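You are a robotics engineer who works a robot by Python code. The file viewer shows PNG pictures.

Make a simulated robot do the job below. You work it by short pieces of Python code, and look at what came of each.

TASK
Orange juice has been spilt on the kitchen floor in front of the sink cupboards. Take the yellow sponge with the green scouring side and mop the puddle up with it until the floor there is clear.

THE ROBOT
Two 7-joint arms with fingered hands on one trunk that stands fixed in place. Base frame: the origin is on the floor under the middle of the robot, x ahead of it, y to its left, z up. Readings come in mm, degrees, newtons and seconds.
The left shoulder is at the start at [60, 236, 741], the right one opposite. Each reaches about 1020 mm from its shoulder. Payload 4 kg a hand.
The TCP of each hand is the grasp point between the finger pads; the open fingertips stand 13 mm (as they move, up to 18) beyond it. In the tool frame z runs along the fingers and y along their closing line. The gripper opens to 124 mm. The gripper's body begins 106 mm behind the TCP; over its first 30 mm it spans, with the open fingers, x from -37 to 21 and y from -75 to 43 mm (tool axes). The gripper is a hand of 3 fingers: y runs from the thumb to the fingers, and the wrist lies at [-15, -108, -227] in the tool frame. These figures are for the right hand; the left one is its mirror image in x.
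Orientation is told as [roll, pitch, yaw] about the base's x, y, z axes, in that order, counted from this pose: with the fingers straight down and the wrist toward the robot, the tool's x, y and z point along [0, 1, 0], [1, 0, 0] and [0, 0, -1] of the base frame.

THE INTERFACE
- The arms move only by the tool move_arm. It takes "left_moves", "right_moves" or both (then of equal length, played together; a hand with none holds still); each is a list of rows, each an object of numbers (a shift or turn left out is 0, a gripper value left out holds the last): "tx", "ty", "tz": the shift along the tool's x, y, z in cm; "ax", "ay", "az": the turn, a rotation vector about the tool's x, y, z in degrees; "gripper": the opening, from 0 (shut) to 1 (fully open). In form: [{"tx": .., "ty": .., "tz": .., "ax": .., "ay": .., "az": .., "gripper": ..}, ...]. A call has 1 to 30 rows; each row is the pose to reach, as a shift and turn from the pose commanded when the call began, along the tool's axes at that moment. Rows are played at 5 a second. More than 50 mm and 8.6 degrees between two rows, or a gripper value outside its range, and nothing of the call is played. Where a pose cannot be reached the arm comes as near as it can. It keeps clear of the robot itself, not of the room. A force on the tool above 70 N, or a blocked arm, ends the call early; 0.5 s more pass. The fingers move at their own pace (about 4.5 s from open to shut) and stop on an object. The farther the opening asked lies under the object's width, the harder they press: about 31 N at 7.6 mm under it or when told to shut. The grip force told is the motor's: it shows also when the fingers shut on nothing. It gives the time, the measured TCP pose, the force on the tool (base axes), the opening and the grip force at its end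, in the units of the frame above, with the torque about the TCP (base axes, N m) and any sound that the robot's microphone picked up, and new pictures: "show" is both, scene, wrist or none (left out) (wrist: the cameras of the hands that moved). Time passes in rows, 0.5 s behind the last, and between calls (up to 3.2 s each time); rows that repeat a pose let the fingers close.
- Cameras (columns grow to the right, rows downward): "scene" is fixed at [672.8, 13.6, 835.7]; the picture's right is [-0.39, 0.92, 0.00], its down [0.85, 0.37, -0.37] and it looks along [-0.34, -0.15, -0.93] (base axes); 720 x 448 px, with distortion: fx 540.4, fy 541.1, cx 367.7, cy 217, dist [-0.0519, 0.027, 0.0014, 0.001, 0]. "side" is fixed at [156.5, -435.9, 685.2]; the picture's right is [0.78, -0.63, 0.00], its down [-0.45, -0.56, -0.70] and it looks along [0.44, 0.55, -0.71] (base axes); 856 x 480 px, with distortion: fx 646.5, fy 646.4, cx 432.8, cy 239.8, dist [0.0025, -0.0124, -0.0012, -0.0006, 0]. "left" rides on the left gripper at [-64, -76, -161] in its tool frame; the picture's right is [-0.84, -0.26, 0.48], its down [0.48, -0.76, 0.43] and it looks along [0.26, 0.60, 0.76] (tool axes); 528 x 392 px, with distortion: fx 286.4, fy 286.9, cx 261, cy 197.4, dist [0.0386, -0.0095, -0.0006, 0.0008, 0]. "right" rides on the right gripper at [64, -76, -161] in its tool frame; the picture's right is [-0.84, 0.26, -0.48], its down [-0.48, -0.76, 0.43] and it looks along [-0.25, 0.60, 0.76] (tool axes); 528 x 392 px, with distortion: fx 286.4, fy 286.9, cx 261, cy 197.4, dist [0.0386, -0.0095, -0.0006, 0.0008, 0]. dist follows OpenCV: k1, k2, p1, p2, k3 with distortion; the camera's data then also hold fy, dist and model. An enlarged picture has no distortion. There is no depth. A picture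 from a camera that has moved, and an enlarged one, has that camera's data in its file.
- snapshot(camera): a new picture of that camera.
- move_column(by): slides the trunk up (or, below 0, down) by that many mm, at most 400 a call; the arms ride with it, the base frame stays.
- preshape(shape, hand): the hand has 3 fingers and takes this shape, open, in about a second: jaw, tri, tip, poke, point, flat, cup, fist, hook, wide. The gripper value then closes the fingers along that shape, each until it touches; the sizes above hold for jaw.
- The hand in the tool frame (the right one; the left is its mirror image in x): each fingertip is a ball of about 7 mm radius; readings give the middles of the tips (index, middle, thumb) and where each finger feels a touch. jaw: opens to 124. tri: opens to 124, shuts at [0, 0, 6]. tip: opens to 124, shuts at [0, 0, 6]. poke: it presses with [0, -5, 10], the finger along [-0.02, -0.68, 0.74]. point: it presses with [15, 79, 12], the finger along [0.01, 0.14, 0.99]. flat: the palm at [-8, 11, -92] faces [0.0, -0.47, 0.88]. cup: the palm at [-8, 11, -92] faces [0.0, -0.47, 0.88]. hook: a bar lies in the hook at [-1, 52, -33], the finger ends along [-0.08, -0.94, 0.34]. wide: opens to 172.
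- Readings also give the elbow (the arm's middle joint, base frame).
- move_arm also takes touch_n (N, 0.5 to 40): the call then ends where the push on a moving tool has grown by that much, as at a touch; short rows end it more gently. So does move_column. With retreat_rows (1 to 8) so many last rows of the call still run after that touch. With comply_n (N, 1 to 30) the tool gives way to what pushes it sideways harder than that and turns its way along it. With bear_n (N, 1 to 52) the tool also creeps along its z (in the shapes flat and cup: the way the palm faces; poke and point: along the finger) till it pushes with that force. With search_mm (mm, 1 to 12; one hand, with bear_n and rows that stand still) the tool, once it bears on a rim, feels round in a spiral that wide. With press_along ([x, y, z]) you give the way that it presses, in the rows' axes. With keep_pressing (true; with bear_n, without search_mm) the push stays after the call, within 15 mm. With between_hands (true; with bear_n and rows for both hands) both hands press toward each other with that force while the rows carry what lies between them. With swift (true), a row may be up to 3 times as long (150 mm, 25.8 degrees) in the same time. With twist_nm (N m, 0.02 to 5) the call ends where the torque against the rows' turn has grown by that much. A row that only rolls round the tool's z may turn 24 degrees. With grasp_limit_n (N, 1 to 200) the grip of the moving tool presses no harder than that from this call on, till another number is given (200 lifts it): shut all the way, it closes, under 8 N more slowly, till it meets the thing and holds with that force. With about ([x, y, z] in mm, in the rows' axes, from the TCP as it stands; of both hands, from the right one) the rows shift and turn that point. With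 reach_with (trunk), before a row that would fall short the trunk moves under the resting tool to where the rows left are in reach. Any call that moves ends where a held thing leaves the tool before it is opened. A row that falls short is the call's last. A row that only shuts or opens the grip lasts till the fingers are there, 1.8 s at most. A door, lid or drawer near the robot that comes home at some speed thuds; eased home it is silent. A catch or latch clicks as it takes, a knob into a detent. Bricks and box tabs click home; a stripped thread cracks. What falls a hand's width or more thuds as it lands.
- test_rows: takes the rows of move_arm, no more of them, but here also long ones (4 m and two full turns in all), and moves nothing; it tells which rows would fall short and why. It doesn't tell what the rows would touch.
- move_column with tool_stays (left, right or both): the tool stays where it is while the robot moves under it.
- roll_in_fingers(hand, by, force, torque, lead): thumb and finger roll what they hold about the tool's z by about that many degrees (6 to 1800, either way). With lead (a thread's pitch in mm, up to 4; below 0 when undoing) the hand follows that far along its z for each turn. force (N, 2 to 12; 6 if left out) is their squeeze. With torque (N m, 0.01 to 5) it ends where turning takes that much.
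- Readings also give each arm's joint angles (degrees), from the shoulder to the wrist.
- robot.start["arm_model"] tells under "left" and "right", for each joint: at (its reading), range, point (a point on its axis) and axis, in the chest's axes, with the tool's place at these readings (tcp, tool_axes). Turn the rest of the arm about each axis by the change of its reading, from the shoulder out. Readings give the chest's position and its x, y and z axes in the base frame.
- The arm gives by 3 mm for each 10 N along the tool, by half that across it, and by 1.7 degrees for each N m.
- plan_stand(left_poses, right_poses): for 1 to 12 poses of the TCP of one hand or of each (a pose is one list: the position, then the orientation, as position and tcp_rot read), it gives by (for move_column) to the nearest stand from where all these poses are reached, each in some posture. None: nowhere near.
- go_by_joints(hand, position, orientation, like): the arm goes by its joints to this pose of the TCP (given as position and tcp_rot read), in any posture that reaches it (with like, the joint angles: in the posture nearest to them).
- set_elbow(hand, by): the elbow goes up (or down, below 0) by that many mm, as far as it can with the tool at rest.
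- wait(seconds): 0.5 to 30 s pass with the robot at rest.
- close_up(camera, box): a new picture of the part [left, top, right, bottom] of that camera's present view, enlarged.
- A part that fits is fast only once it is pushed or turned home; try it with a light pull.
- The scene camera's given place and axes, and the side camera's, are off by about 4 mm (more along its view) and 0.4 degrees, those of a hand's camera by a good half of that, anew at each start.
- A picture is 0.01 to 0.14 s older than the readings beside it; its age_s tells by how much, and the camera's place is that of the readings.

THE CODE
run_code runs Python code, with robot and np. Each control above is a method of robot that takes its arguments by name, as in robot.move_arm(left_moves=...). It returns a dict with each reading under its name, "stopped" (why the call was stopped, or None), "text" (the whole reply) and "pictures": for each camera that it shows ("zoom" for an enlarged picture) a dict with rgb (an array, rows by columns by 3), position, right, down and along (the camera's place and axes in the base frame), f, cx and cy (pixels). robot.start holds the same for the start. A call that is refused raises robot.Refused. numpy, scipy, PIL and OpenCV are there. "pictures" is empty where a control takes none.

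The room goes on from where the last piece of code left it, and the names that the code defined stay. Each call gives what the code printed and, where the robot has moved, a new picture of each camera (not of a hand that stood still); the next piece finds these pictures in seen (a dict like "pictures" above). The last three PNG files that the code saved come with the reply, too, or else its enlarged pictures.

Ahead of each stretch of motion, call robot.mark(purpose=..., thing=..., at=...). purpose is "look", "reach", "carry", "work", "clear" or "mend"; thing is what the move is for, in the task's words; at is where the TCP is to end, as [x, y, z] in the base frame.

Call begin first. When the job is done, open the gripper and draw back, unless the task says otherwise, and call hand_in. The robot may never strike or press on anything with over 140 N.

Request:
begin()

```text
The code runs in /workdir/runs/start0.
clock: 0.0
left_position: [537.9, 123.8, 197.4]
left_tcp_rot: [0.0, 0.0, 0.0]
left_force: [-0.7, -0.7, -0.6]
left_wrist_torque: [0.0, -0.01, 0.02]
left_width: 123.4
left_finger_force: 0.0
left_shape: jaw
left_fingertips: [[-8.7, 68.3, 4.7], [8.7, 68.6, 4.0], [-0.1, -68.8, 2.7]]
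left_joint angles: [-6.7, 78.8, -8.7, 112.1, 16.4, -48.2, -14.1]
left_elbow: [455.2, 211.9, 790.9]
right_position: [532.1, -234.4, 248.9]
right_tcp_rot: [0.1, 0.1, 0.0]
right_force: [0.2, -1.2, 0.6]
right_wrist_torque: [-0.01, 0.01, 0.0]
right_width: 123.7
right_finger_force: 0.0
right_shape: jaw
right_fingertips: [[7.7, 69.0, 4.3], [-9.2, 68.3, 4.3], [0.2, -68.3, 1.9]]
right_joint angles: [23.9, 65.8, 8.0, 120.7, 10.7, -48.7, -40.3]
right_elbow: [409.2, -416.4, 807.8]
trunk travel left (down, up): [-104.0, 486.0]
chest position: [1.6, 0.2, 740.8]
chest axes: [[1.0, 0.0002, -0.0025], [-0.0002, 1.0, 0.0006], [0.0025, -0.0006, 1.0]]
at 0 s; pictures: scene, right, left, side
```

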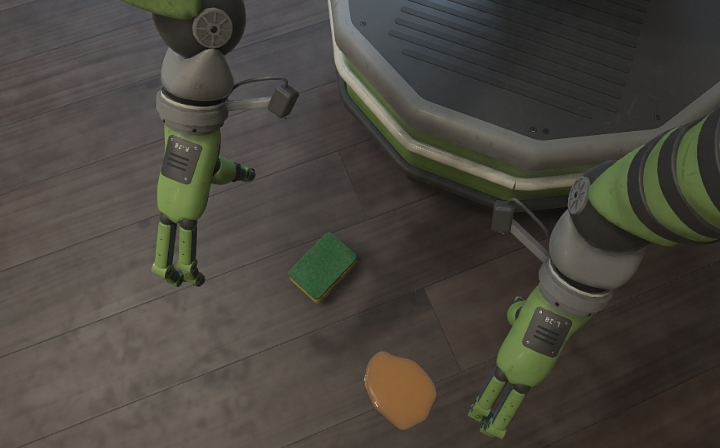

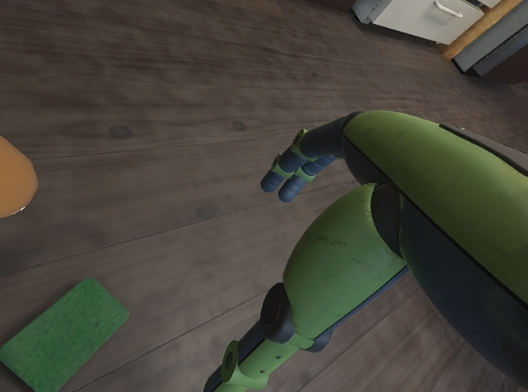

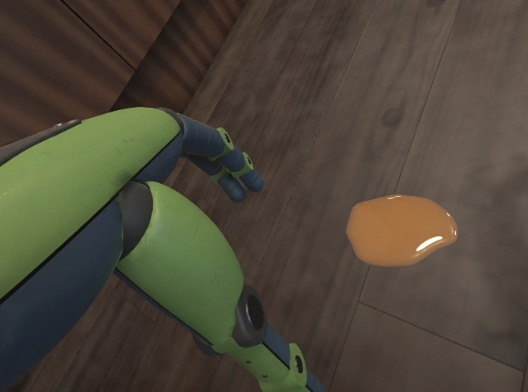

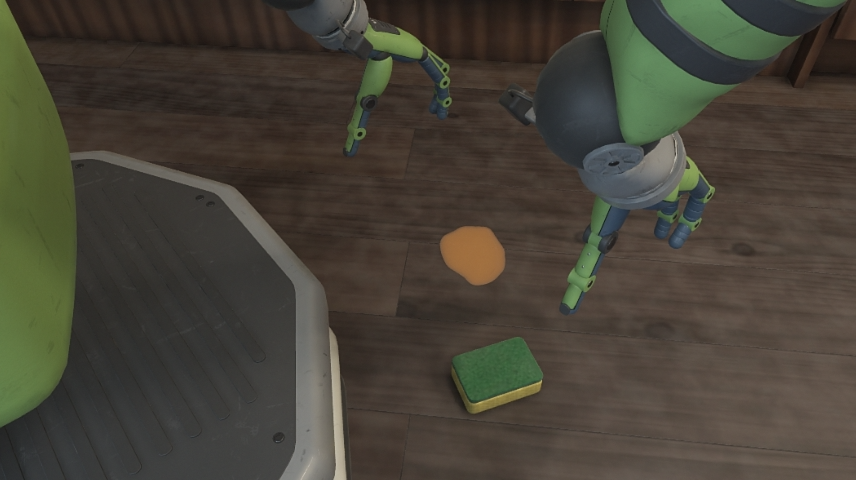

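```python
import cv2
from PIL import Image
S=robot.start
print(S.keys())
for k,p in S['pictures'].items():
    print(k,{a:(b if a!='rgb' else b.shape) for a,b in p.items()})
z1=robot.close_up(camera='side',box=[430,315,570,430])
z2=robot.close_up(camera='scene',box=[270,215,380,320])
z3=robot.close_up(camera='scene',box=[345,335,455,440])
for z in (z1,z2,z3):
    print({a:(b if a!='rgb' else b.shape) for a,b in z['pictures']['zoom'].items()})
print(S['arm_model'])
```

```text
dict_keys(['stopped', 'text', 'clock', 'left_position', 'left_tcp_rot', 'left_force', 'left_wrist_torque', 'left_width', 'left_finger_force', 'left_shape', 'left_fingertips', 'left_joint angles', 'left_elbow', 'right_position', 'right_tcp_rot', 'right_force', 'right_wrist_torque', 'right_width', 'right_finger_force', 'right_shape', 'right_fingertips', 'right_joint angles', 'right_elbow', 'trunk travel left (down, up)', 'chest position', 'chest axes', 'pictures', 'arm_model'])
scene {'position': array([672.8,  13.6, 835.7]), 'right': array([-0.3935,  0.9193,  0.    ]), 'down': array([ 0.8545,  0.3658, -0.3688]), 'along': array([-0.3391, -0.1451, -0.9295]), 'f': 540.4, 'cx': 367.7, 'cy': 217.0, 'fy': 541.1, 'dist': array([-0.0519,  0.027 ,  0.0014,  0.001 ,  0.    ]), 'model': 'radial', 'age_s': 0.023, 'rgb': (448, 720, 3)}
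right {'position': array([ 457.4, -172.5,  409.5]), 'right': array([ 0.258 , -0.8379,  0.481 ]), 'down': array([-0.7606, -0.4831, -0.4337]), 'along': array([ 0.5958, -0.2539, -0.7619]), 'f': 286.4, 'cx': 261.0, 'cy': 197.4, 'fy': 286.9, 'dist': array([ 0.0386, -0.0095, -0.0006,  0.0008,  0.    ]), 'model': 'radial', 'age_s': 0.014, 'rgb': (392, 528, 3)}
left {'position': array([461.4,  59.4, 358. ]), 'right': array([-0.2566, -0.837 , -0.4833]), 'down': array([-0.7603,  0.4836, -0.4336]), 'along': array([ 0.5967,  0.2562, -0.7605]), 'f': 286.4, 'cx': 261.0, 'cy': 197.4, 'fy': 286.9, 'dist': array([ 0.0386, -0.0095, -0.0006,  0.0008,  0.    ]), 'model': 'radial', 'age_s': 0.019, 'rgb': (392, 528, 3)}
side {'position': array([ 156.5, -435.9,  685.2]), 'right': array([ 0.78  , -0.6258,  0.    ]), 'down': array([-0.4461, -0.5561, -0.7012]), 'along': array([ 0.4388,  0.547 , -0.713 ]), 'f': 646.5, 'cx': 432.8, 'cy': 239.8, 'fy': 646.4, 'dist': array([ 0.0025, -0.0124, -0.0012, -0.0006,  0.    ]), 'model': 'radial', 'age_s': 0.036, 'rgb': (480, 856, 3)}
{'position': array([ 156.5, -435.9,  685.2]), 'right': array([ 0.78  , -0.6258,  0.    ]), 'down': array([-0.4461, -0.5561, -0.7012]), 'along': array([ 0.4388,  0.547 , -0.713 ]), 'f': 2687.3, 'cx': 148.2, 'cy': -312.7, 'age_s': 0.036, 'rgb': (479, 856, 3)}
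{'position': array([672.8,  13.6, 835.7]), 'right': array([-0.3935,  0.9193,  0.    ]), 'down': array([ 0.8545,  0.3658, -0.3688]), 'along': array([-0.3391, -0.1451, -0.9295]), 'f': 2311.2, 'cx': 543.3, 'cy': 8.6, 'age_s': 0.023, 'rgb': (450, 720, 3)}
{'position': array([672.8,  13.6, 835.7]), 'right': array([-0.3935,  0.9193,  0.    ]), 'down': array([ 0.8545,  0.3658, -0.3688]), 'along': array([-0.3391, -0.1451, -0.9295]), 'f': 2287.3, 'cx': 222.4, 'cy': -499.5, 'age_s': 0.023, 'rgb': (450, 720, 3)}
{'left': {'at': [-6.68, 78.82, -8.66, 112.11, 16.44, -48.18, -14.14], 'range': [[-129.0, 129.0], [-84.0, 118.0], [-147.0, 147.0], [2.0, 147.0], [-164.0, 164.0], [-115.0, 115.0], [-172.0, 172.0]], 'point': [[58.5, 176.9, -161.3], [58.1, 236.0, 0.3], [174.3, 231.2, 27.0], [453.6, 211.5, 51.8], [471.7, 185.1, -69.2], [428.3, 139.0, -313.7], [470.6, 139.0, -369.5]], 'axis': [[-0.0024, 0.3434, 0.9392], [0.1172, 0.9328, -0.3408], [-0.9738, 0.0406, -0.2237], [0.0866, 0.9761, -0.1994], [0.1718, 0.1826, 0.9681], [-0.1948, 0.9696, -0.1483], [-0.6052, 0.0002, 0.7961]], 'slides': [False, False, False, False, False, False, False], 'tcp': [536.8, 123.8, -540.0], 'tool_axes': [[-0.0003, 1.0, -0.0005], [1.0, 0.0003, 0.0042], [0.0042, -0.0005, -1.0]]}, 'right': {'at': [23.87, 65.84, 8.0, 120.68, 10.66, -48.67, -40.29], 'range': [[-129.0, 129.0], [-84.0, 118.0], [-147.0, 147.0], [2.0, 147.0], [-164.0, 164.0], [-115.0, 115.0], [-172.0, 172.0]], 'point': [[58.5, -176.3, -161.1], [58.1, -235.2, 0.6], [157.6, -293.3, 31.6], [406.4, -418.0, 70.3], [436.5, -371.3, -41.9], [422.3, -248.9, -262.4], [464.7, -248.9, -318.1]], 'axis': [[0.0024, 0.3424, -0.9396], [0.4039, 0.8592, 0.3141], [0.8337, -0.4871, 0.2603], [0.3475, 0.829, 0.4381], [-0.0563, 0.4849, -0.8728], [0.5147, 0.7631, 0.3908], [0.6053, -0.0007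, -0.796]], 'slides': [False, False, False, False, False, False, False], 'tcp': [530.9, -234.0, -488.6], 'tool_axes': [[0.0, 1.0, -0.0009], [1.0, 0.0, 0.0044], [0.0044, -0.0009, -1.0]]}}
at 0 s; pictures: 002_zoom.png, 003_zoom.png, 004_zoom.png
```

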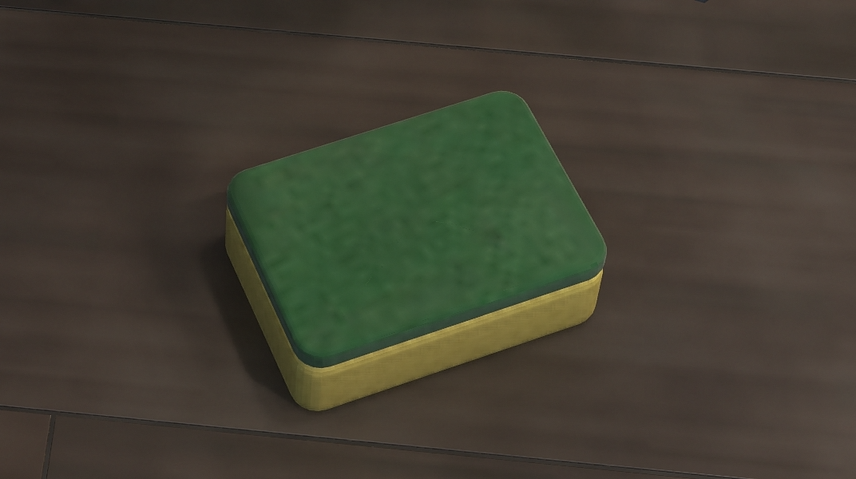

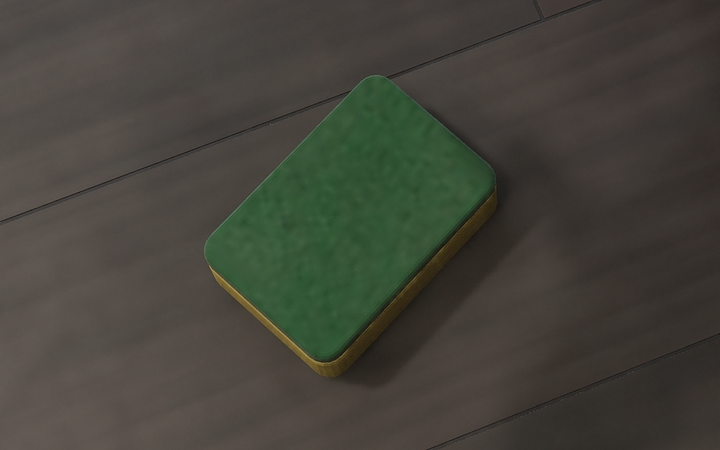

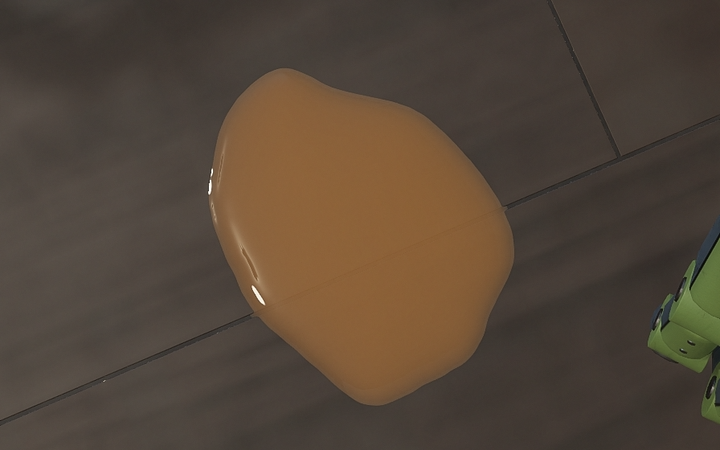

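```python
np.set_printoptions(precision=1,suppress=True)
def ray(p,u,v):
    if 'dist' in p:
        K=np.array([[p['f'],0,p['cx']],[0,p['fy'],p['cy']],[0,0,1]])
        x,y=cv2.undistortPoints(np.array([[[u,v]]],float),K,np.array(p['dist']))[0,0]
    else:
        x=(u-p['cx'])/p['f'];y=(v-p['cy'])/p['f']
    d=np.array(p['right'])*x+np.array(p['down'])*y+np.array(p['along'])
    return np.array(p['position']),d/np.linalg.norm(d)
def onz(p,u,v,z=0):
    o,d=ray(p,u,v);return o+d*(z-o[2])/d[2]
def proj(p,P):
    q=np.array(P)-p['position'];c=np.array([q@p['right'],q@p['down'],q@p['along']])
    if 'dist' in p:
        K=np.array([[p['f'],0,p['cx']],[0,p['fy'],p['cy']],[0,0,1]])
        return cv2.projectPoints(c.reshape(1,1,3),np.zeros(3),np.zeros(3),K,np.array(p['dist']))[0][0,0]
    return np.array([p['cx']+p['f']*c[0]/c[2],p['cy']+p['f']*c[1]/c[2]])
def tri(rs):
    A=np.zeros((3,3));b=np.zeros(3)
    for o,d in rs:
        M=np.eye(3)-np.outer(d,d);A+=M;b+=M@o
    P=np.linalg.solve(A,b)
    return P,[np.linalg.norm(np.cross(P-o,d)) for o,d in rs]
p1,p2,p3=[z['pictures']['zoom'] for z in (z1,z2,z3)]
def contour(p,lo,hi):
    hsv=cv2.cvtColor(p['rgb'].astype(np.uint8),cv2.COLOR_RGB2HSV)
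    m=cv2.inRange(hsv,lo,hi)
    m=cv2.morphologyEx(m,cv2.MORPH_OPEN,np.ones((3,3),np.uint8))
    cs,_=cv2.findContours(m,cv2.RETR_EXTERNAL,cv2.CHAIN_APPROX_NONE)
    return max(cs,key=cv2.contourArea)[:,0,:]
for z in (26,30,34):
  for p in (p1,p2):
    c=contour(p,(40,60,40),(90,255,255))
    P=np.array([onz(p,u,v,z) for u,v in c])
    print(z,cv2.minAreaRect(P[:,:2].astype(np.float32)))
# bottom edge in side view
for uv in [(330,408),(450,367),(580,323),(228,257),(295,398)]:
    print(uv,onz(p1,*uv))
for uv in [(345,368),(494,213),(215,282),(320,375)]:
    print(uv,onz(p2,*uv))
pud={}
for n,p in (('z',p3),('side',S['pictures']['side']),('left',S['pictures']['left'])):
    c=contour(p,(8,115,100),(20,255,255))
    P=np.array([onz(p,u,v,1) for u,v in c]);pud[n]=P
    print(n,P.min(0),P.max(0),cv2.minAreaRect(P[:,:2].astype(np.float32)),cv2.contourArea(P[:,:2].astype(np.float32)))
```

```text
26 ((486.85760498046875, -146.70425415039062), (67.938720703125, 96.50049591064453), 71.59099578857422)
26 ((479.26837158203125, -145.50384521484375), (65.14337158203125, 94.96339416503906), 71.46104431152344)
30 ((484.85308837890625, -148.45912170410156), (67.52645874023438, 95.9149398803711), 71.59098052978516)
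30 ((480.2243957519531, -144.71783447265625), (64.8215560913086, 94.49427795410156), 71.46102905273438)
34 ((482.84844970703125, -150.21389770507812), (67.1142349243164, 95.3293685913086), 71.59098815917969)
34 ((481.1804504394531, -143.93185424804688), (64.499755859375, 94.02513122558594), 71.46101379394531)
(330, 408) [ 439.3 -165.5    0. ]
(450, 367) [ 474.8 -177.3    0. ]
(580, 323) [ 514.  -190.4   -0. ]
(228, 257) [ 448.7 -109.4    0. ]
(295, 398) [ 433.7 -157.     0. ]
(345, 368) [ 526.8 -127.9    0. ]
(494, 213) [ 451.2 -101.4    0. ]
(215, 282) [ 516.4 -186.     0. ]
(320, 375) [ 532.7 -135.2    0. ]
z [556.4 -22.    1. ] [651.9  87.    1. ] ((600.2321166992188, 32.177982330322266), (113.48994445800781, 88.41301727294922), 73.7009506225586) 7857.932468119172
side [562.8 -23.4   1. ] [658.  85.   1.] ((606.5071411132812, 29.98218536376953), (113.12950897216797, 87.71575164794922), 71.854248046875) 7694.422994445205
left [555.7 -23.1   1. ] [649.9  85.5   1. ] ((598.3834838867188, 30.782211303710938), (114.5799789428711, 85.96672821044922), 65.09903717041016) 7644.474753433871
at 0 s; pictures: none, as the robot has not moved
```

```python
from scipy.spatial.transform import Rotation as Rot
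R0=np.array([[0,1,0],[1,0,0],[0,0,-1]],float).T
def Rof(rpy): return Rot.from_euler('xyz',rpy,degrees=True).as_matrix()@R0
def rows_from(P0,rpy0,poses):
    Ra=Rof(rpy0);out=[]
    for ps in poses:
        P,rpy=ps[0],ps[1]
        t=Ra.T@(np.array(P,float)-np.array(P0,float))/10
        a=Rot.from_matrix(Ra.T@Rof(rpy)).as_rotvec(degrees=True)
        r=dict(tx=t[0],ty=t[1],tz=t[2],ax=a[0],ay=a[1],az=a[2])
        if len(ps)>2 and ps[2] is not None:r['gripper']=ps[2]
        out.append({k:float(v) for k,v in r.items()})
    return out
pr=S['pictures']['right']
c=contour(pr,(55,60,40),(90,255,255))
for z in (28,30,32):
    P=np.array([onz(pr,u,v,z) for u,v in c]);print(z,cv2.minAreaRect(P[:,:2].astype(np.float32)))
ps=S['pictures']['side']
for uv in [(372,20),(400,28),(420,42),(447,65),(451,100),(445,117),(349,156),(356,100),(365,62),(392,62),(420,65)]:
    o,d=ray(ps,*uv);P=o+d*(123.8-o[1])/d[1];print(uv,'tool y,z',round(P[0]-537.9),round(197.4-P[2]))
print(robot.plan_stand(right_poses=[[480,-146,24,0,0,71.5],[585,-30,22,0,0,71.5],[640,80,22,0,0,71.5],[595,90,22,0,0,71.5]]))
rows=rows_from(S['right_position'],[0,0,0],[([480,-146,90],[0,0,71.5]),([480,-146,24],[0,0,71.5]),([585,-30,22],[0,0,71.5]),([640,80,22],[0,0,71.5]),([595,95,22],[0,0,71.5])])
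print(robot.test_rows(right_moves=rows)['text'])
z=robot.close_up(camera='side',box=[280,0,540,170])
```

```text
28 ((480.8196105957031, -150.123046875), (64.9304428100586, 95.33842468261719), 71.3814697265625)
30 ((480.69677734375, -150.2403106689453), (64.59004974365234, 94.83863830566406), 71.3814697265625)
32 ((480.5740966796875, -150.357666015625), (64.24964904785156, 94.33883666992188), 71.38145446777344)
(372, 20) tool y,z -17 -153
(400, 28) tool y,z 20 -132
(420, 42) tool y,z 48 -105
(447, 65) tool y,z 91 -59
(451, 100) tool y,z 99 -4
(445, 117) tool y,z 89 19
(349, 156) tool y,z -65 10
(356, 100) tool y,z -47 -64
(365, 62) tool y,z -31 -107
(392, 62) tool y,z 6 -94
(420, 65) tool y,z 48 -75
{'stopped': None, 'text': 'by: -100.0', 'by': -100.0, 'pictures': {}}
right hand would fall short: row 4 (row 4: joint 2 at its end (1 is at the shoulder); short by 27.0 mm and 0.0 degrees; another posture of the arm reaches the last pose; with reach_with the robot looks for a place from which the rows are in reach)
right fingertips at the last pose, as now bent (base frame): [[609.0, 163.0, 17.0], [625.0, 158.0, 17.0], [573.0, 30.0, 20.0]]
at 0 s; pictures: scene, side, 007_zoom.png
```

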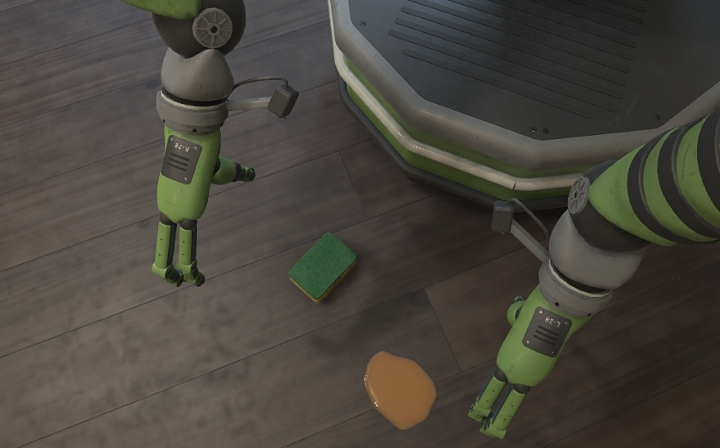

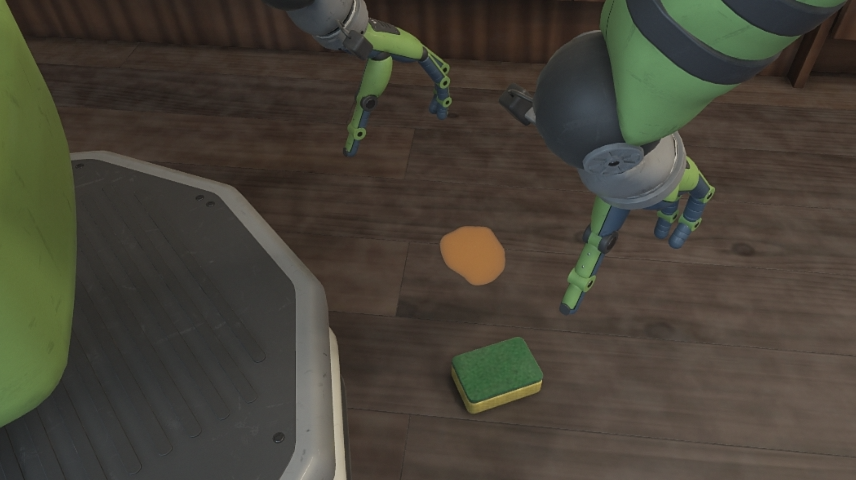

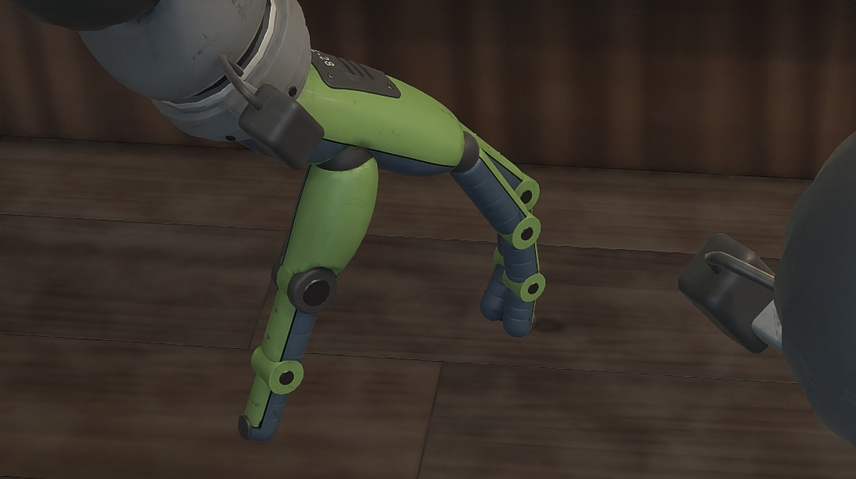

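```python
for hand,g,ys in (('right',71.5,(71.5,50,30,10,-18.5)),('right',-18.5,(-18.5,10)),('left',-108.5,(-108.5,-60,-18.5)),('left',-18.5,(-18.5,))):
  for y in ys:
    poses=[([480,-147,90],[0,0,g]),([480,-147,22],[0,0,g]),([585,-30,20],[0,0,y]),([635,75,20],[0,0,y]),([595,90,20],[0,0,y]),([560,-20,20],[0,0,y])]
    rows=rows_from(S[hand+'_position'],[0,0,0],poses)
    print(hand,g,y,robot.test_rows(**{hand+'_moves':rows})['text'].split('\n')[0], robot.plan_stand(**{hand+'_poses':[list(a)+list(b) for a,b in poses]})['text'])
```

```text
right 71.5 71.5 right hand would fall short: row 4 (row 4: joint 2 at its end (1 is at the shoulder); short by 18.0 mm and 0.0 degrees; another posture of the arm reaches the last pose; with reach_with the robot looks for a place from which the rows are in reach) by: -100.0
right 71.5 50 every row is in reach by: -100.0
right 71.5 30 every row is in reach by: -100.0
right 71.5 10 every row is in reach by: None
right 71.5 -18.5 right hand would fall short: row 4, 5, 6 (row 4: joint 2 at its end (1 is at the shoulder); short by 28.0 mm and 0.0 degrees; another posture of the arm reaches the last pose; with reach_with the robot looks for a place from which the rows are in reach) by: None
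right -18.5 -18.5 right hand would fall short: row 4, 5, 6 (row 4: joint 2 at its end (1 is at the shoulder); short by 29.0 mm and 0.0 degrees; another posture of the arm reaches the last pose; with reach_with the robot looks for a place from which the rows are in reach) by: None
right -18.5 10 every row is in reach by: None
left -108.5 -108.5 left hand would fall short: row 3, 4 (row 3: joint 2 at its end (1 is at the shoulder); short by 41.0 mm and 0.0 degrees; another posture of the arm reaches the last pose; with reach_with the robot looks for a place from which the rows are in reach) by: None
left -108.5 -60 every row is in reach by: -100.0
left -108.5 -18.5 every row is in reach by: -100.0
left -18.5 -18.5 every row is in reach by: -100.0
at 0 s; pictures: scene, side
```

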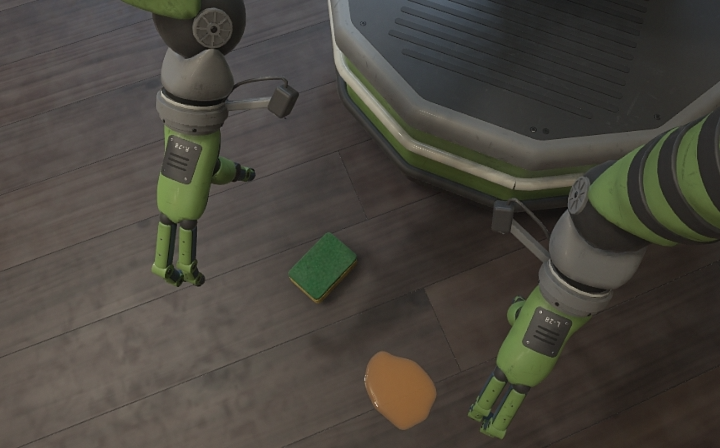

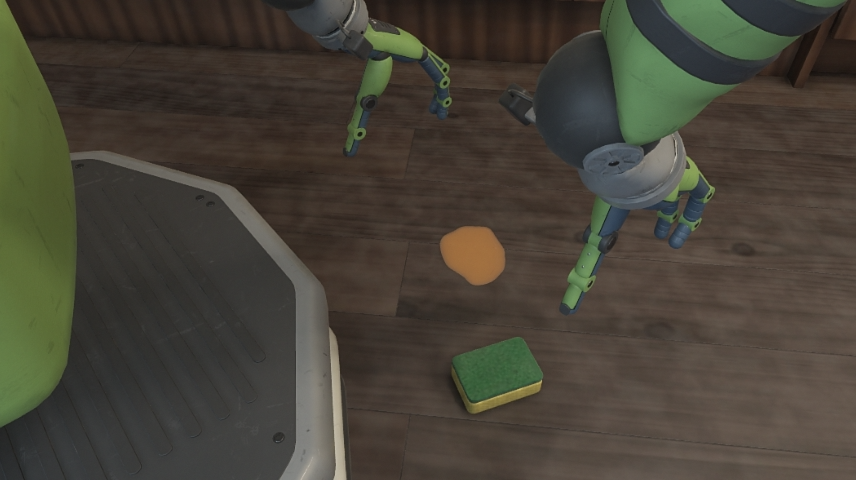

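```python
robot.mark(purpose='reach',thing='yellow sponge',at=[480,-148,62])
r=robot.move_column(by=-90,tool_stays='left')
print(r['text'])
poses=[([480,-148,62],[0,0,71.5]),([480,-148,22],[0,0,71.5]),([585,-30,15],[0,0,71.5]),([655,90,15],[0,0,71.5]),([595,110,15],[0,0,71.5]),([550,-40,15],[0,0,71.5])]
L=[([530,205,235],[0,0,0])]*len(poses)
print(robot.test_rows(right_moves=rows_from(r['right_position'],r['right_tcp_rot'],poses),left_moves=rows_from(r['left_position'],r['left_tcp_rot'],L))['text'])
for uv in [(30,38),(300,50),(500,62),(780,78)]: print(onz(ps,*uv))
```

```text
clock: 1.9
left_position: [538.6, 123.1, 197.7]
left_tcp_rot: [0.1, 0.1, 0.0]
left_force: [-0.8, 0.1, -0.2]
left_wrist_torque: [-0.01, 0.01, 0.0]
left_width: 123.4
left_finger_force: 0.0
left_shape: jaw
left_fingertips: [[-8.7, 68.3, 4.7], [8.7, 68.6, 4.0], [-0.1, -68.8, 2.7]]
left_joint angles: [-11.0, 66.0, -8.6, 121.9, 20.2, -44.9, -16.0]
left_elbow: [431.6, 215.7, 791.3]
right_position: [532.2, -235.7, 160.5]
right_tcp_rot: [0.2, 0.2, 0.0]
right_force: [0.4, -0.2, 0.7]
right_wrist_torque: [-0.03, -0.03, -0.01]
right_width: 123.7
right_finger_force: 0.1
right_shape: jaw
right_fingertips: [[7.7, 69.0, 4.3], [-9.2, 68.3, 4.3], [0.2, -68.3, 1.9]]
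right_joint angles: [23.9, 65.7, 8.1, 120.7, 10.8, -48.5, -40.4]
right_elbow: [409.5, -420.2, 719.5]
trunk travel left (down, up): [-14.0, 576.0]
chest position: [1.3, -0.5, 649.9]
chest axes: [[1.0, 0.0, -0.0025], [0.0, 1.0, 0.0006], [0.0025, -0.0006, 1.0]]
every row is in reach
left fingertips at the last pose, as now bent (base frame): [[598.0, 198.0, 231.0], [598.0, 215.0, 230.0], [460.0, 206.0, 233.0]]
right fingertips at the last pose, as now bent (base frame): [[565.0, 29.0, 8.0], [581.0, 24.0, 8.0], [528.0, -104.0, 11.0]]
[ 284.  1102.5    0. ]
[709.6 696.2   0. ]
[1002.5  400.     0. ]
[1392.3    9.6    0. ]
at 2 s; pictures: scene, right, side
```

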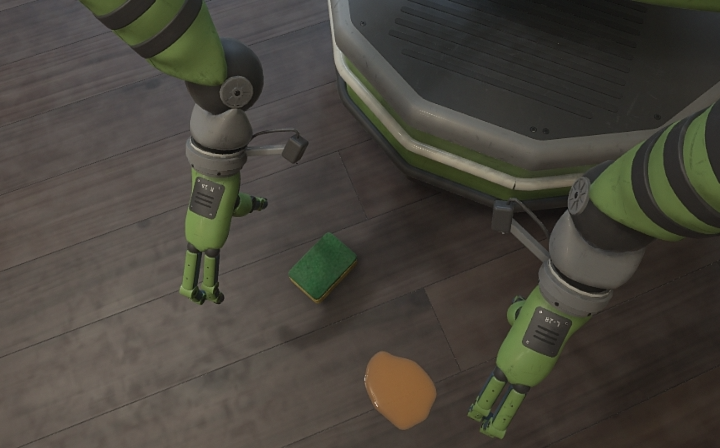

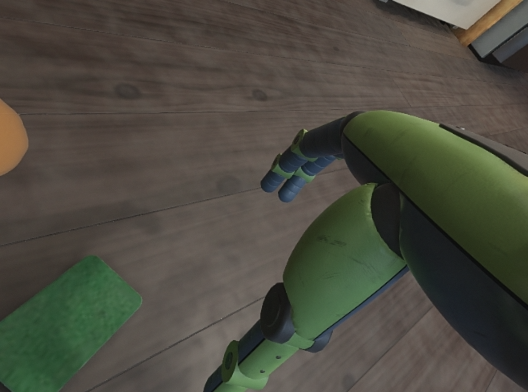

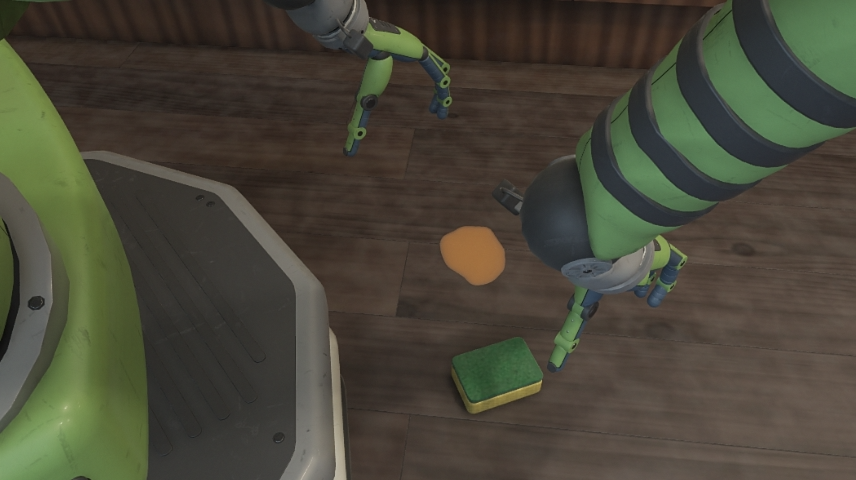

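```python
sc=seen['scene'];sd=seen['side'];pr=seen['right']
print(tri([ray(sc,540,131),ray(sd,205,200)]),tri([ray(sc,540,131),ray(sd,278,437)]),tri([ray(sc,363,22),ray(sd,278,437)]))
for z in (150,200,250,300):
    print(z,[onz(sc,*uv,z) for uv in [(333,35),(405,118),(530,168)]],[onz(sd,*uv,z) for uv in [(335,470),(325,290),(232,186)]])
c=contour(pr,(55,60,40),(90,255,255))
P=np.array([onz(pr,u,v,30) for u,v in c]);print(cv2.minAreaRect(P[:,:2].astype(np.float32)))
print(np.array([480,-148,24])+Rof([0,0,71.5])@np.array([64,-76,-161]))
```

```text
(array([277. ,  72.8, 261.4]), [np.float64(1.439860611795839), np.float64(1.4398606117957509)]) (array([198.3,  18.1,  52.6]), [np.float64(92.2292958612771), np.float64(92.22929586127715)]) (array([ 208.3, -193.8,  261.8]), [np.float64(1.685737188833719), np.float64(1.685737188833727)])
150 [array([ 158.7, -266.5,  150. ]), array([ 256.6, -104.7,  150. ]), array([262.8,  89.2, 150. ])] [array([ 246.4, -189.5,  150. ]), array([347.6, -11.8, 150. ]), array([347.6, 207.7, 150. ])]
200 [array([ 196.2, -246. ,  200. ]), array([287., -96., 200.]), array([292.7,  83.7, 200. ])] [array([ 238. , -212.5,  200. ]), array([329.8, -51.4, 200. ]), array([329.8, 147.6, 200. ])]
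250 [array([ 233.7, -225.6,  250. ]), array([317.3, -87.4, 250. ]), array([322.6,  78.2, 250. ])] [array([ 229.6, -235.5,  250. ]), array([311.9, -91.1, 250. ]), array([311.9,  87.4, 250. ])]
300 [array([ 271.2, -205.2,  300. ]), array([347.7, -78.8, 300. ]), array([352.5,  72.7, 300. ])] [array([ 221.2, -258.5,  300. ]), array([ 294.1, -130.7,  300. ]), array([294. ,  27.3, 300. ])]
((480.14764404296875, -150.3272705078125), (64.62798309326172, 95.00675201416016), 71.33887481689453)
[ 395.2 -199.8  185. ]
at 2 s; pictures: none, as the robot has not moved
```

```python
def ease(n,a=0.25):
    t=(np.arange(n)+.5)/n
    v=np.minimum(1,np.minimum(t,1-t)/a+0.15)
    return np.cumsum(v)/v.sum()
def lerp(a,b,s): return np.array(a,float)*(1-s)+np.array(b,float)*s
G=np.array([480,-149.]);YAW=71.4
ss=ease(12)
Rp=[(lerp(r['right_position'],[*G,60],np.array([s,s,s**1.5])),lerp(r['right_tcp_rot'],[0,0,YAW],s),1-0.22*s) for s in ss]
Lp=[(lerp(r['left_position'],[530,205,235],s),r['left_tcp_rot']) for s in ss]
robot.mark(purpose='reach',thing='yellow sponge',at=[480,-149,60])
r=robot.move_arm(right_moves=rows_from(r['right_position'],r['right_tcp_rot'],Rp),left_moves=rows_from(r['left_position'],r['left_tcp_rot'],Lp))
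print(r['text'])
```

```text
clock: 5.8
left_position: [529.4, 205.7, 235.2]
left_tcp_rot: [0.1, 0.1, 0.0]
left_force: [0.2, 0.2, -0.6]
left_wrist_torque: [0.01, 0.01, 0.0]
left_width: 123.4
left_finger_force: 0.1
left_shape: jaw
left_fingertips: [[-8.7, 68.3, 4.7], [8.7, 68.6, 4.0], [-0.1, -68.8, 2.7]]
left_joint angles: [-3.5, 56.7, -11.7, 128.2, 9.5, -43.1, -15.5]
left_elbow: [411.2, 287.5, 827.3]
right_position: [478.1, -147.9, 58.4]
right_tcp_rot: [-0.1, 0.2, 71.1]
right_force: [0.6, -0.1, 0.4]
right_wrist_torque: [-0.02, 0.0, 0.01]
right_width: 97.0
right_finger_force: 0.0
right_shape: jaw
right_fingertips: [[8.3, 54.3, 4.8], [-8.8, 54.9, 5.1], [0.1, -55.8, 4.0]]
right_joint angles: [31.7, 80.3, 12.5, 103.4, -46.3, -8.7, -57.0]
right_elbow: [405.6, -434.6, 608.4]
left joints allow a turn about the tool's z of: [60.0, -340.0]
right joints allow a turn about the tool's z of: [360.0, -190.0]
trunk travel left (down, up): [-14.0, 576.0]
chest position: [1.3, -0.3, 650.1]
chest axes: [[1.0, 0.0, -0.0024], [0.0, 1.0, 0.0003], [0.0024, -0.0003, 1.0]]
at 6 s; pictures: scene, right, left, side
```

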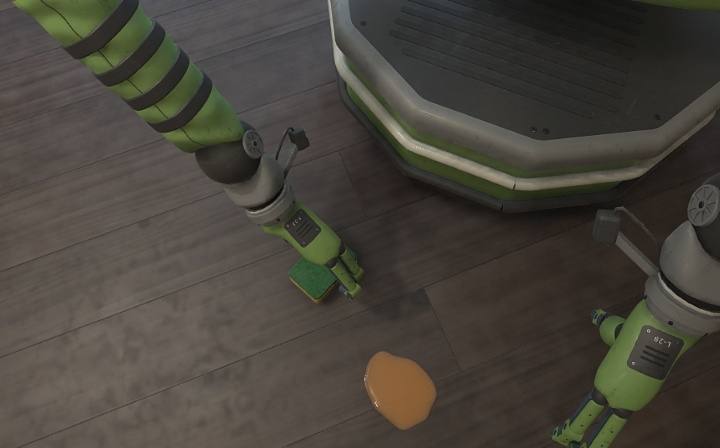

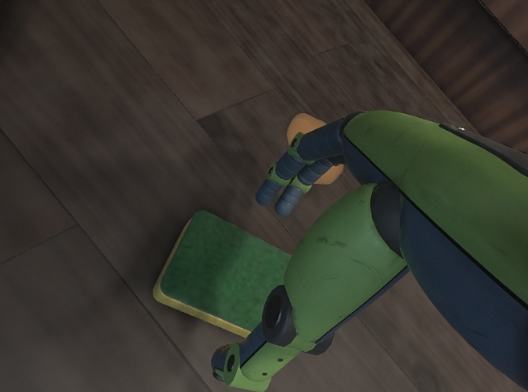

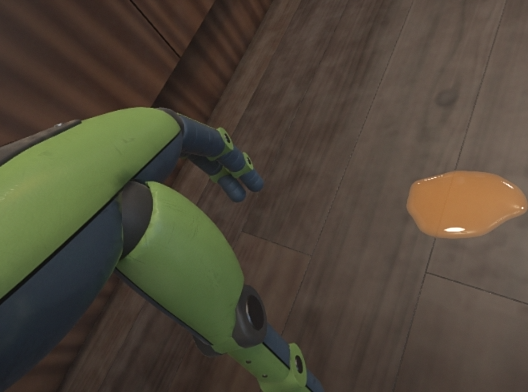

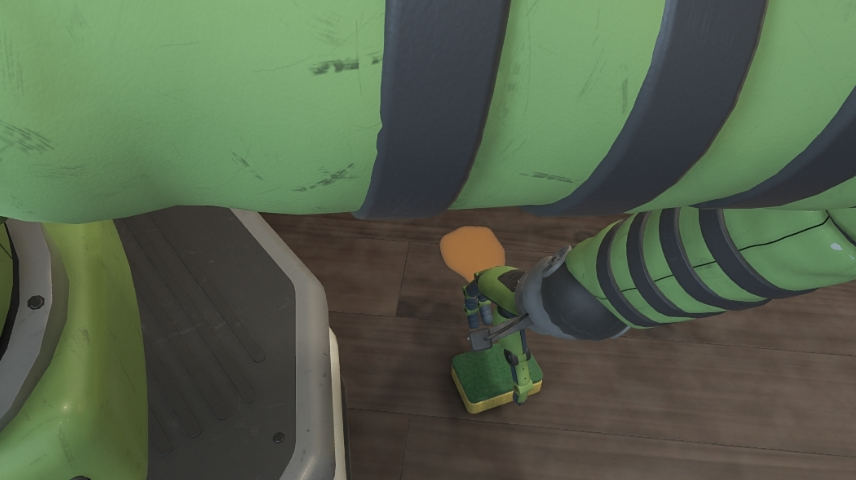

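```python
z=robot.close_up(camera='right',box=[130,170,350,392]);pz=z['pictures']['zoom']
im=pz['rgb'].astype(np.uint8).copy()
def box_pts(C,yaw,z0,z1,L=95,W=64.5):
    n=np.array([np.cos(np.radians(yaw)),np.sin(np.radians(yaw))]);t=np.array([-n[1],n[0]])
    return [[np.r_[np.array(C)+a*L/2*t+b*W/2*n,zz] for a,b in ((1,1),(1,-1),(-1,-1),(-1,1))] for zz in (z0,z1)]
for ring,col in zip(box_pts(G,YAW,0,30),((255,0,0),(0,255,255))):
    cv2.polylines(im,[np.array([proj(pz,P) for P in ring]).round().astype(np.int32)],True,col,1)
for t in r['right_fingertips']:
    cv2.circle(im,tuple(proj(pz,np.array(r['right_position'])+Rof(r['right_tcp_rot'])@np.array(t)).round().astype(int).tolist()),3,(255,255,0),-1)
Image.fromarray(im).save('ov.png');print(pz['position'],seen['right']['position'])
```

```text
[ 392.5 -198.8  219.4] [ 392.5 -198.8  219.4]
at 6 s; pictures: ov.png
```

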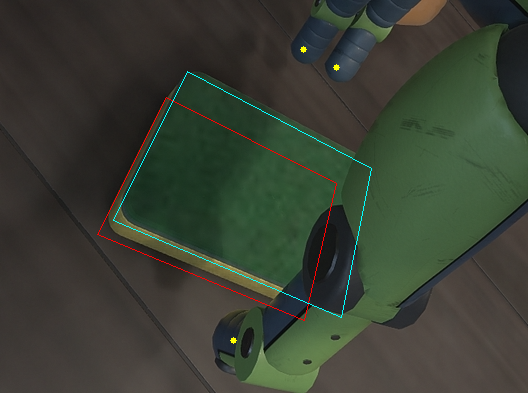

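```python
G=np.array([480.5,-147.2])
def mv(poses,**k):
    global r
    r=robot.move_arm(right_moves=rows_from(r['right_position'],r['right_tcp_rot'],poses),**k)
    print('\n'.join(l for l in r['text'].split('\n') if not l.startswith(('left','chest','trunk'))))
    return r
robot.mark(purpose='reach',thing='yellow sponge',at=[480.5,-147.2,22])
P0=r['right_position'];q0=r['right_tcp_rot']
poses=[(lerp(P0,[*G,22],s),lerp(q0,[0,0,YAW],s),0.78-0.12*s) for s in ease(5)]
poses+=[([*G,22],[0,0,YAW],0.44)]
mv(poses)
z=robot.close_up(camera='right',box=[130,130,390,370])
z=robot.close_up(camera='scene',box=[270,215,380,320])
z=robot.close_up(camera='side',box=[430,315,570,430])
```

```text
clock: 8.6
right_position: [481.3, -145.1, 23.3]
right_tcp_rot: [-0.2, 0.1, 71.8]
right_force: [-0.2, -0.1, 1.7]
right_wrist_torque: [0.01, -0.03, -0.03]
right_width: 39.5
right_finger_force: 3.5
right_shape: jaw
right_fingertips: [[8.0, 23.5, 3.6], [-8.9, 27.1, 5.3], [-0.2, -29.2, 8.4]]
right_joint angles: [34.6, 85.7, 14.3, 97.5, -49.6, -6.2, -58.1]
right_elbow: [392.1, -437.6, 567.2]
right joints allow a turn about the tool's z of: [360.0, -180.0]
at 9 s; pictures: scene, right, side, 039_zoom.png, 040_zoom.png, 041_zoom.png
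```

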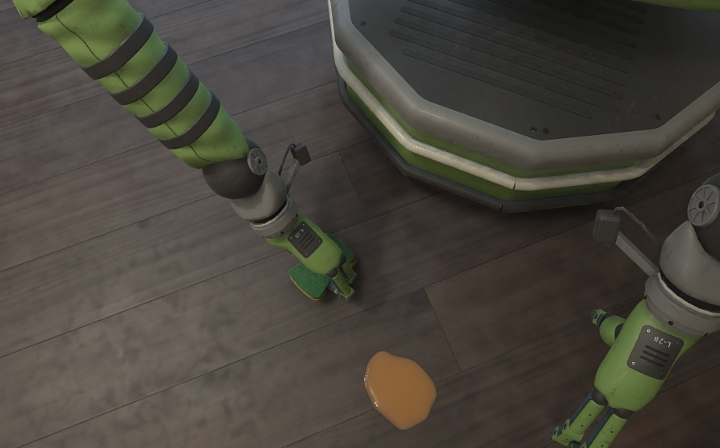

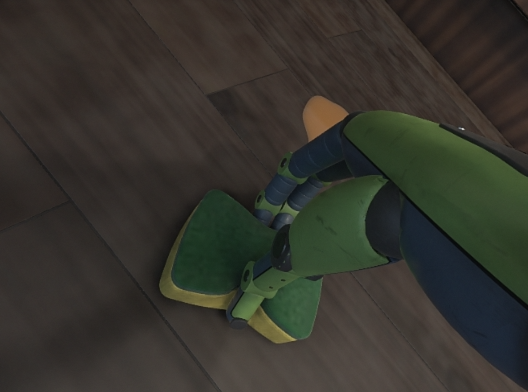

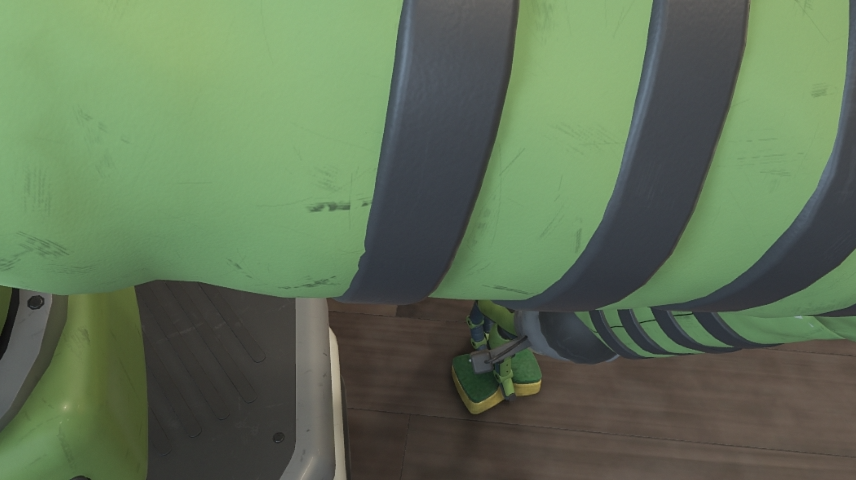

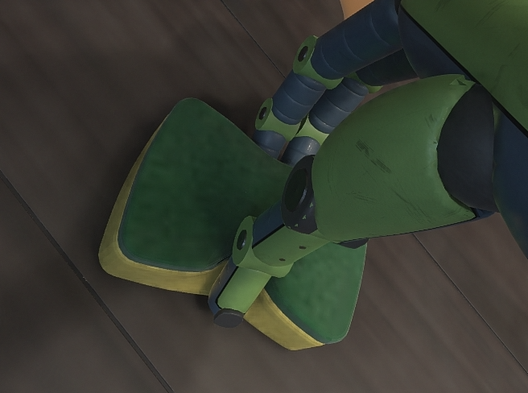

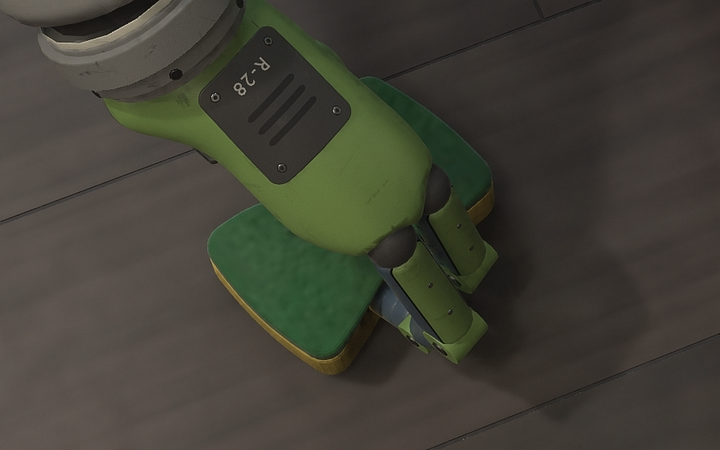

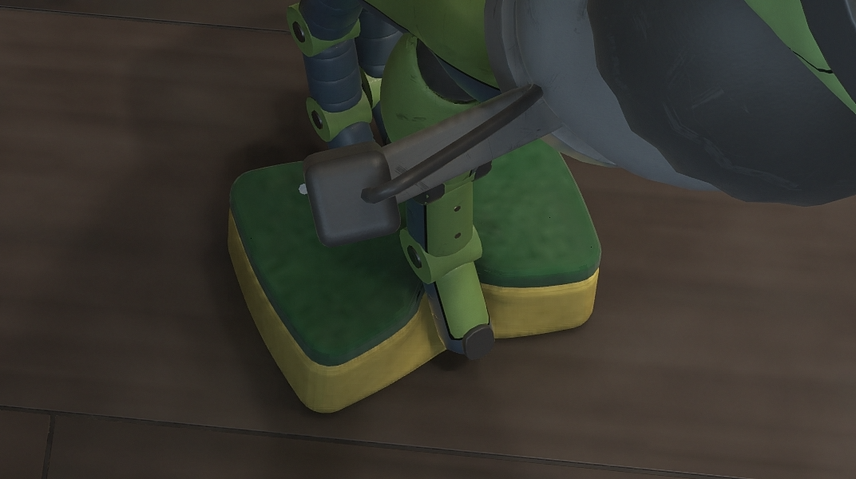

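```python
n=np.array([np.cos(np.radians(YAW)),np.sin(np.radians(YAW))]);t=np.array([n[1],-n[0]])
PU=pud['z'][:,:2]+[0.8,-2.3]
a=PU@n;b=PU@t
C=n*(a.min()+a.max())/2+t*(b.min()+b.max())/2
print(C,np.ptp(a),np.ptp(b))
A=C-62*n+14*t
P0=np.array(r['right_position']);q0=r['right_tcp_rot']
def bez(pts,s):
    pts=[np.array(p,float) for p in pts]
    while len(pts)>1: pts=[lerp(pts[i],pts[i+1],s) for i in range(len(pts)-1)]
    return pts[0]
ctrl=[P0,P0+[0,0,42],[*A,64],[*A,21.5]]
robot.mark(purpose='carry',thing='yellow sponge',at=[float(A[0]),float(A[1]),21.5])
mv([(bez(ctrl,s),lerp(q0,[0,0,YAW],s)) for s in ease(11,0.35)])
z=robot.close_up(camera='right',box=[130,130,390,370])
z=robot.close_up(camera='scene',box=[320,290,470,445])
z=robot.close_up(camera='left',box=[380,130,528,280])
```

```text
[601.1  29.9] 113.90990864392703 88.33510373314311
clock: 11.5
right_position: [595.6, -35.8, 22.5]
right_tcp_rot: [0.0, -0.1, 71.3]
right_force: [-1.6, -0.3, 3.9]
right_wrist_torque: [-0.05, 0.02, 0.0]
right_width: 42.6
right_finger_force: 0.5
right_shape: jaw
right_fingertips: [[8.5, 24.2, 6.0], [-9.0, 27.0, 6.0], [0.4, -34.6, 6.7]]
right_joint angles: [23.2, 96.0, 24.0, 74.7, -45.2, 7.1, -55.2]
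right_elbow: [426.1, -342.0, 532.0]
right joints allow a turn about the tool's z of: [190.0, -80.0]
at 12 s; pictures: scene, right, side, 044_zoom.png, 045_zoom.png, 046_zoom.png
```

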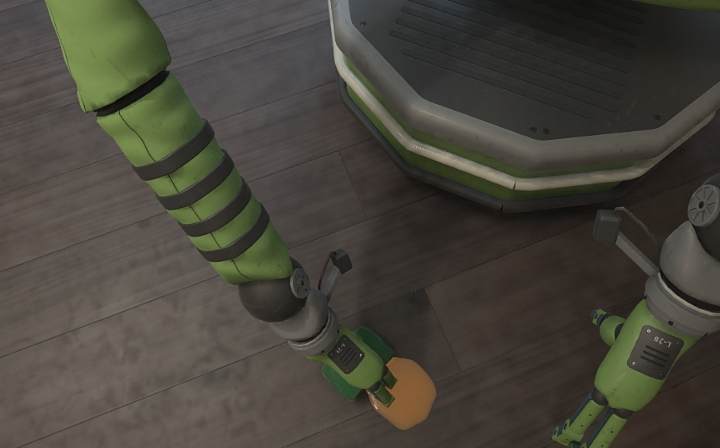

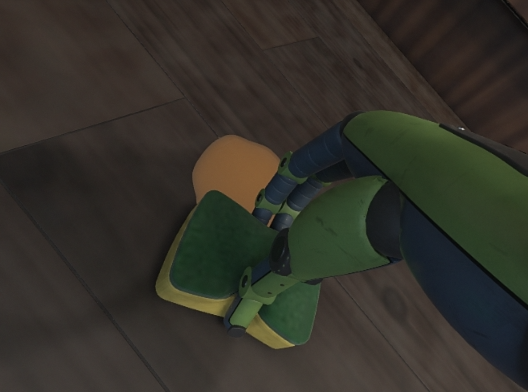

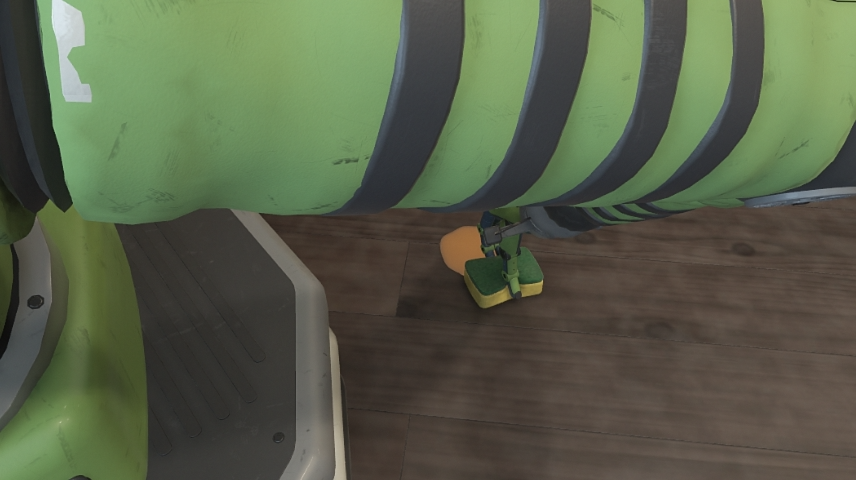

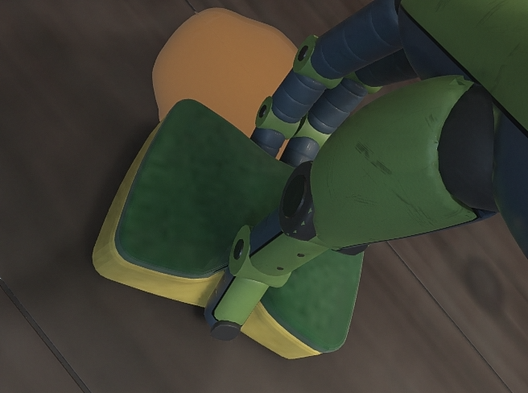

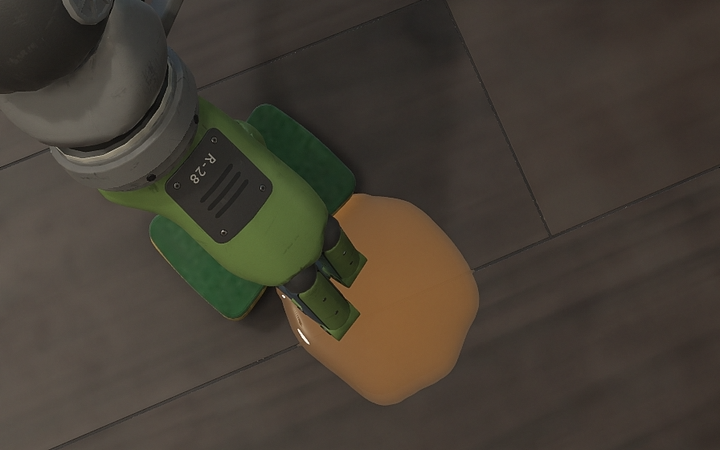

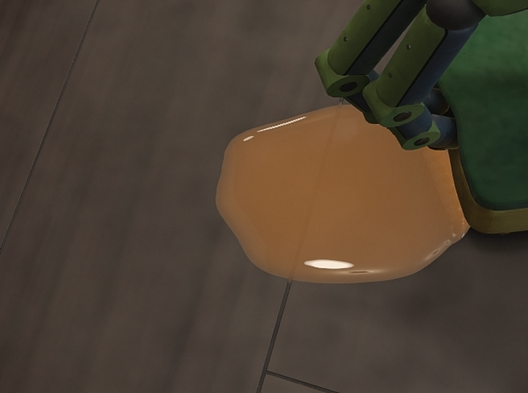

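```python
B=C+52*n+14*t
P0=np.array(r['right_position']);q0=r['right_tcp_rot']
robot.mark(purpose='work',thing='puddle of orange juice',at=[float(B[0]),float(B[1]),22.])
mv([(lerp(P0,[*B,P0[2]-0.3],s),q0) for s in ease(26,0.1)])
z=robot.close_up(camera='right',box=[100,130,390,392])
z=robot.close_up(camera='scene',box=[320,300,470,448])
z=robot.close_up(camera='left',box=[360,130,528,280])
```

```text
clock: 17.1
right_position: [633.2, 72.6, 20.5]
right_tcp_rot: [0.0, 0.0, 71.3]
right_force: [-1.5, -4.3, 3.2]
right_wrist_torque: [-0.11, 0.04, -0.02]
right_width: 43.2
right_finger_force: 0.7
right_shape: jaw
right_fingertips: [[8.4, 24.3, 4.3], [-9.5, 26.2, 6.4], [-0.3, -35.0, 7.2]]
right_joint angles: [10.5, 104.7, 27.3, 58.0, -42.1, 12.4, -51.8]
right_elbow: [434.9, -239.6, 505.9]
right joints allow a turn about the tool's z of: [70.0, -30.0]
at 17 s; pictures: scene, right, side, 049_zoom.png, 050_zoom.png, 051_zoom.png
```

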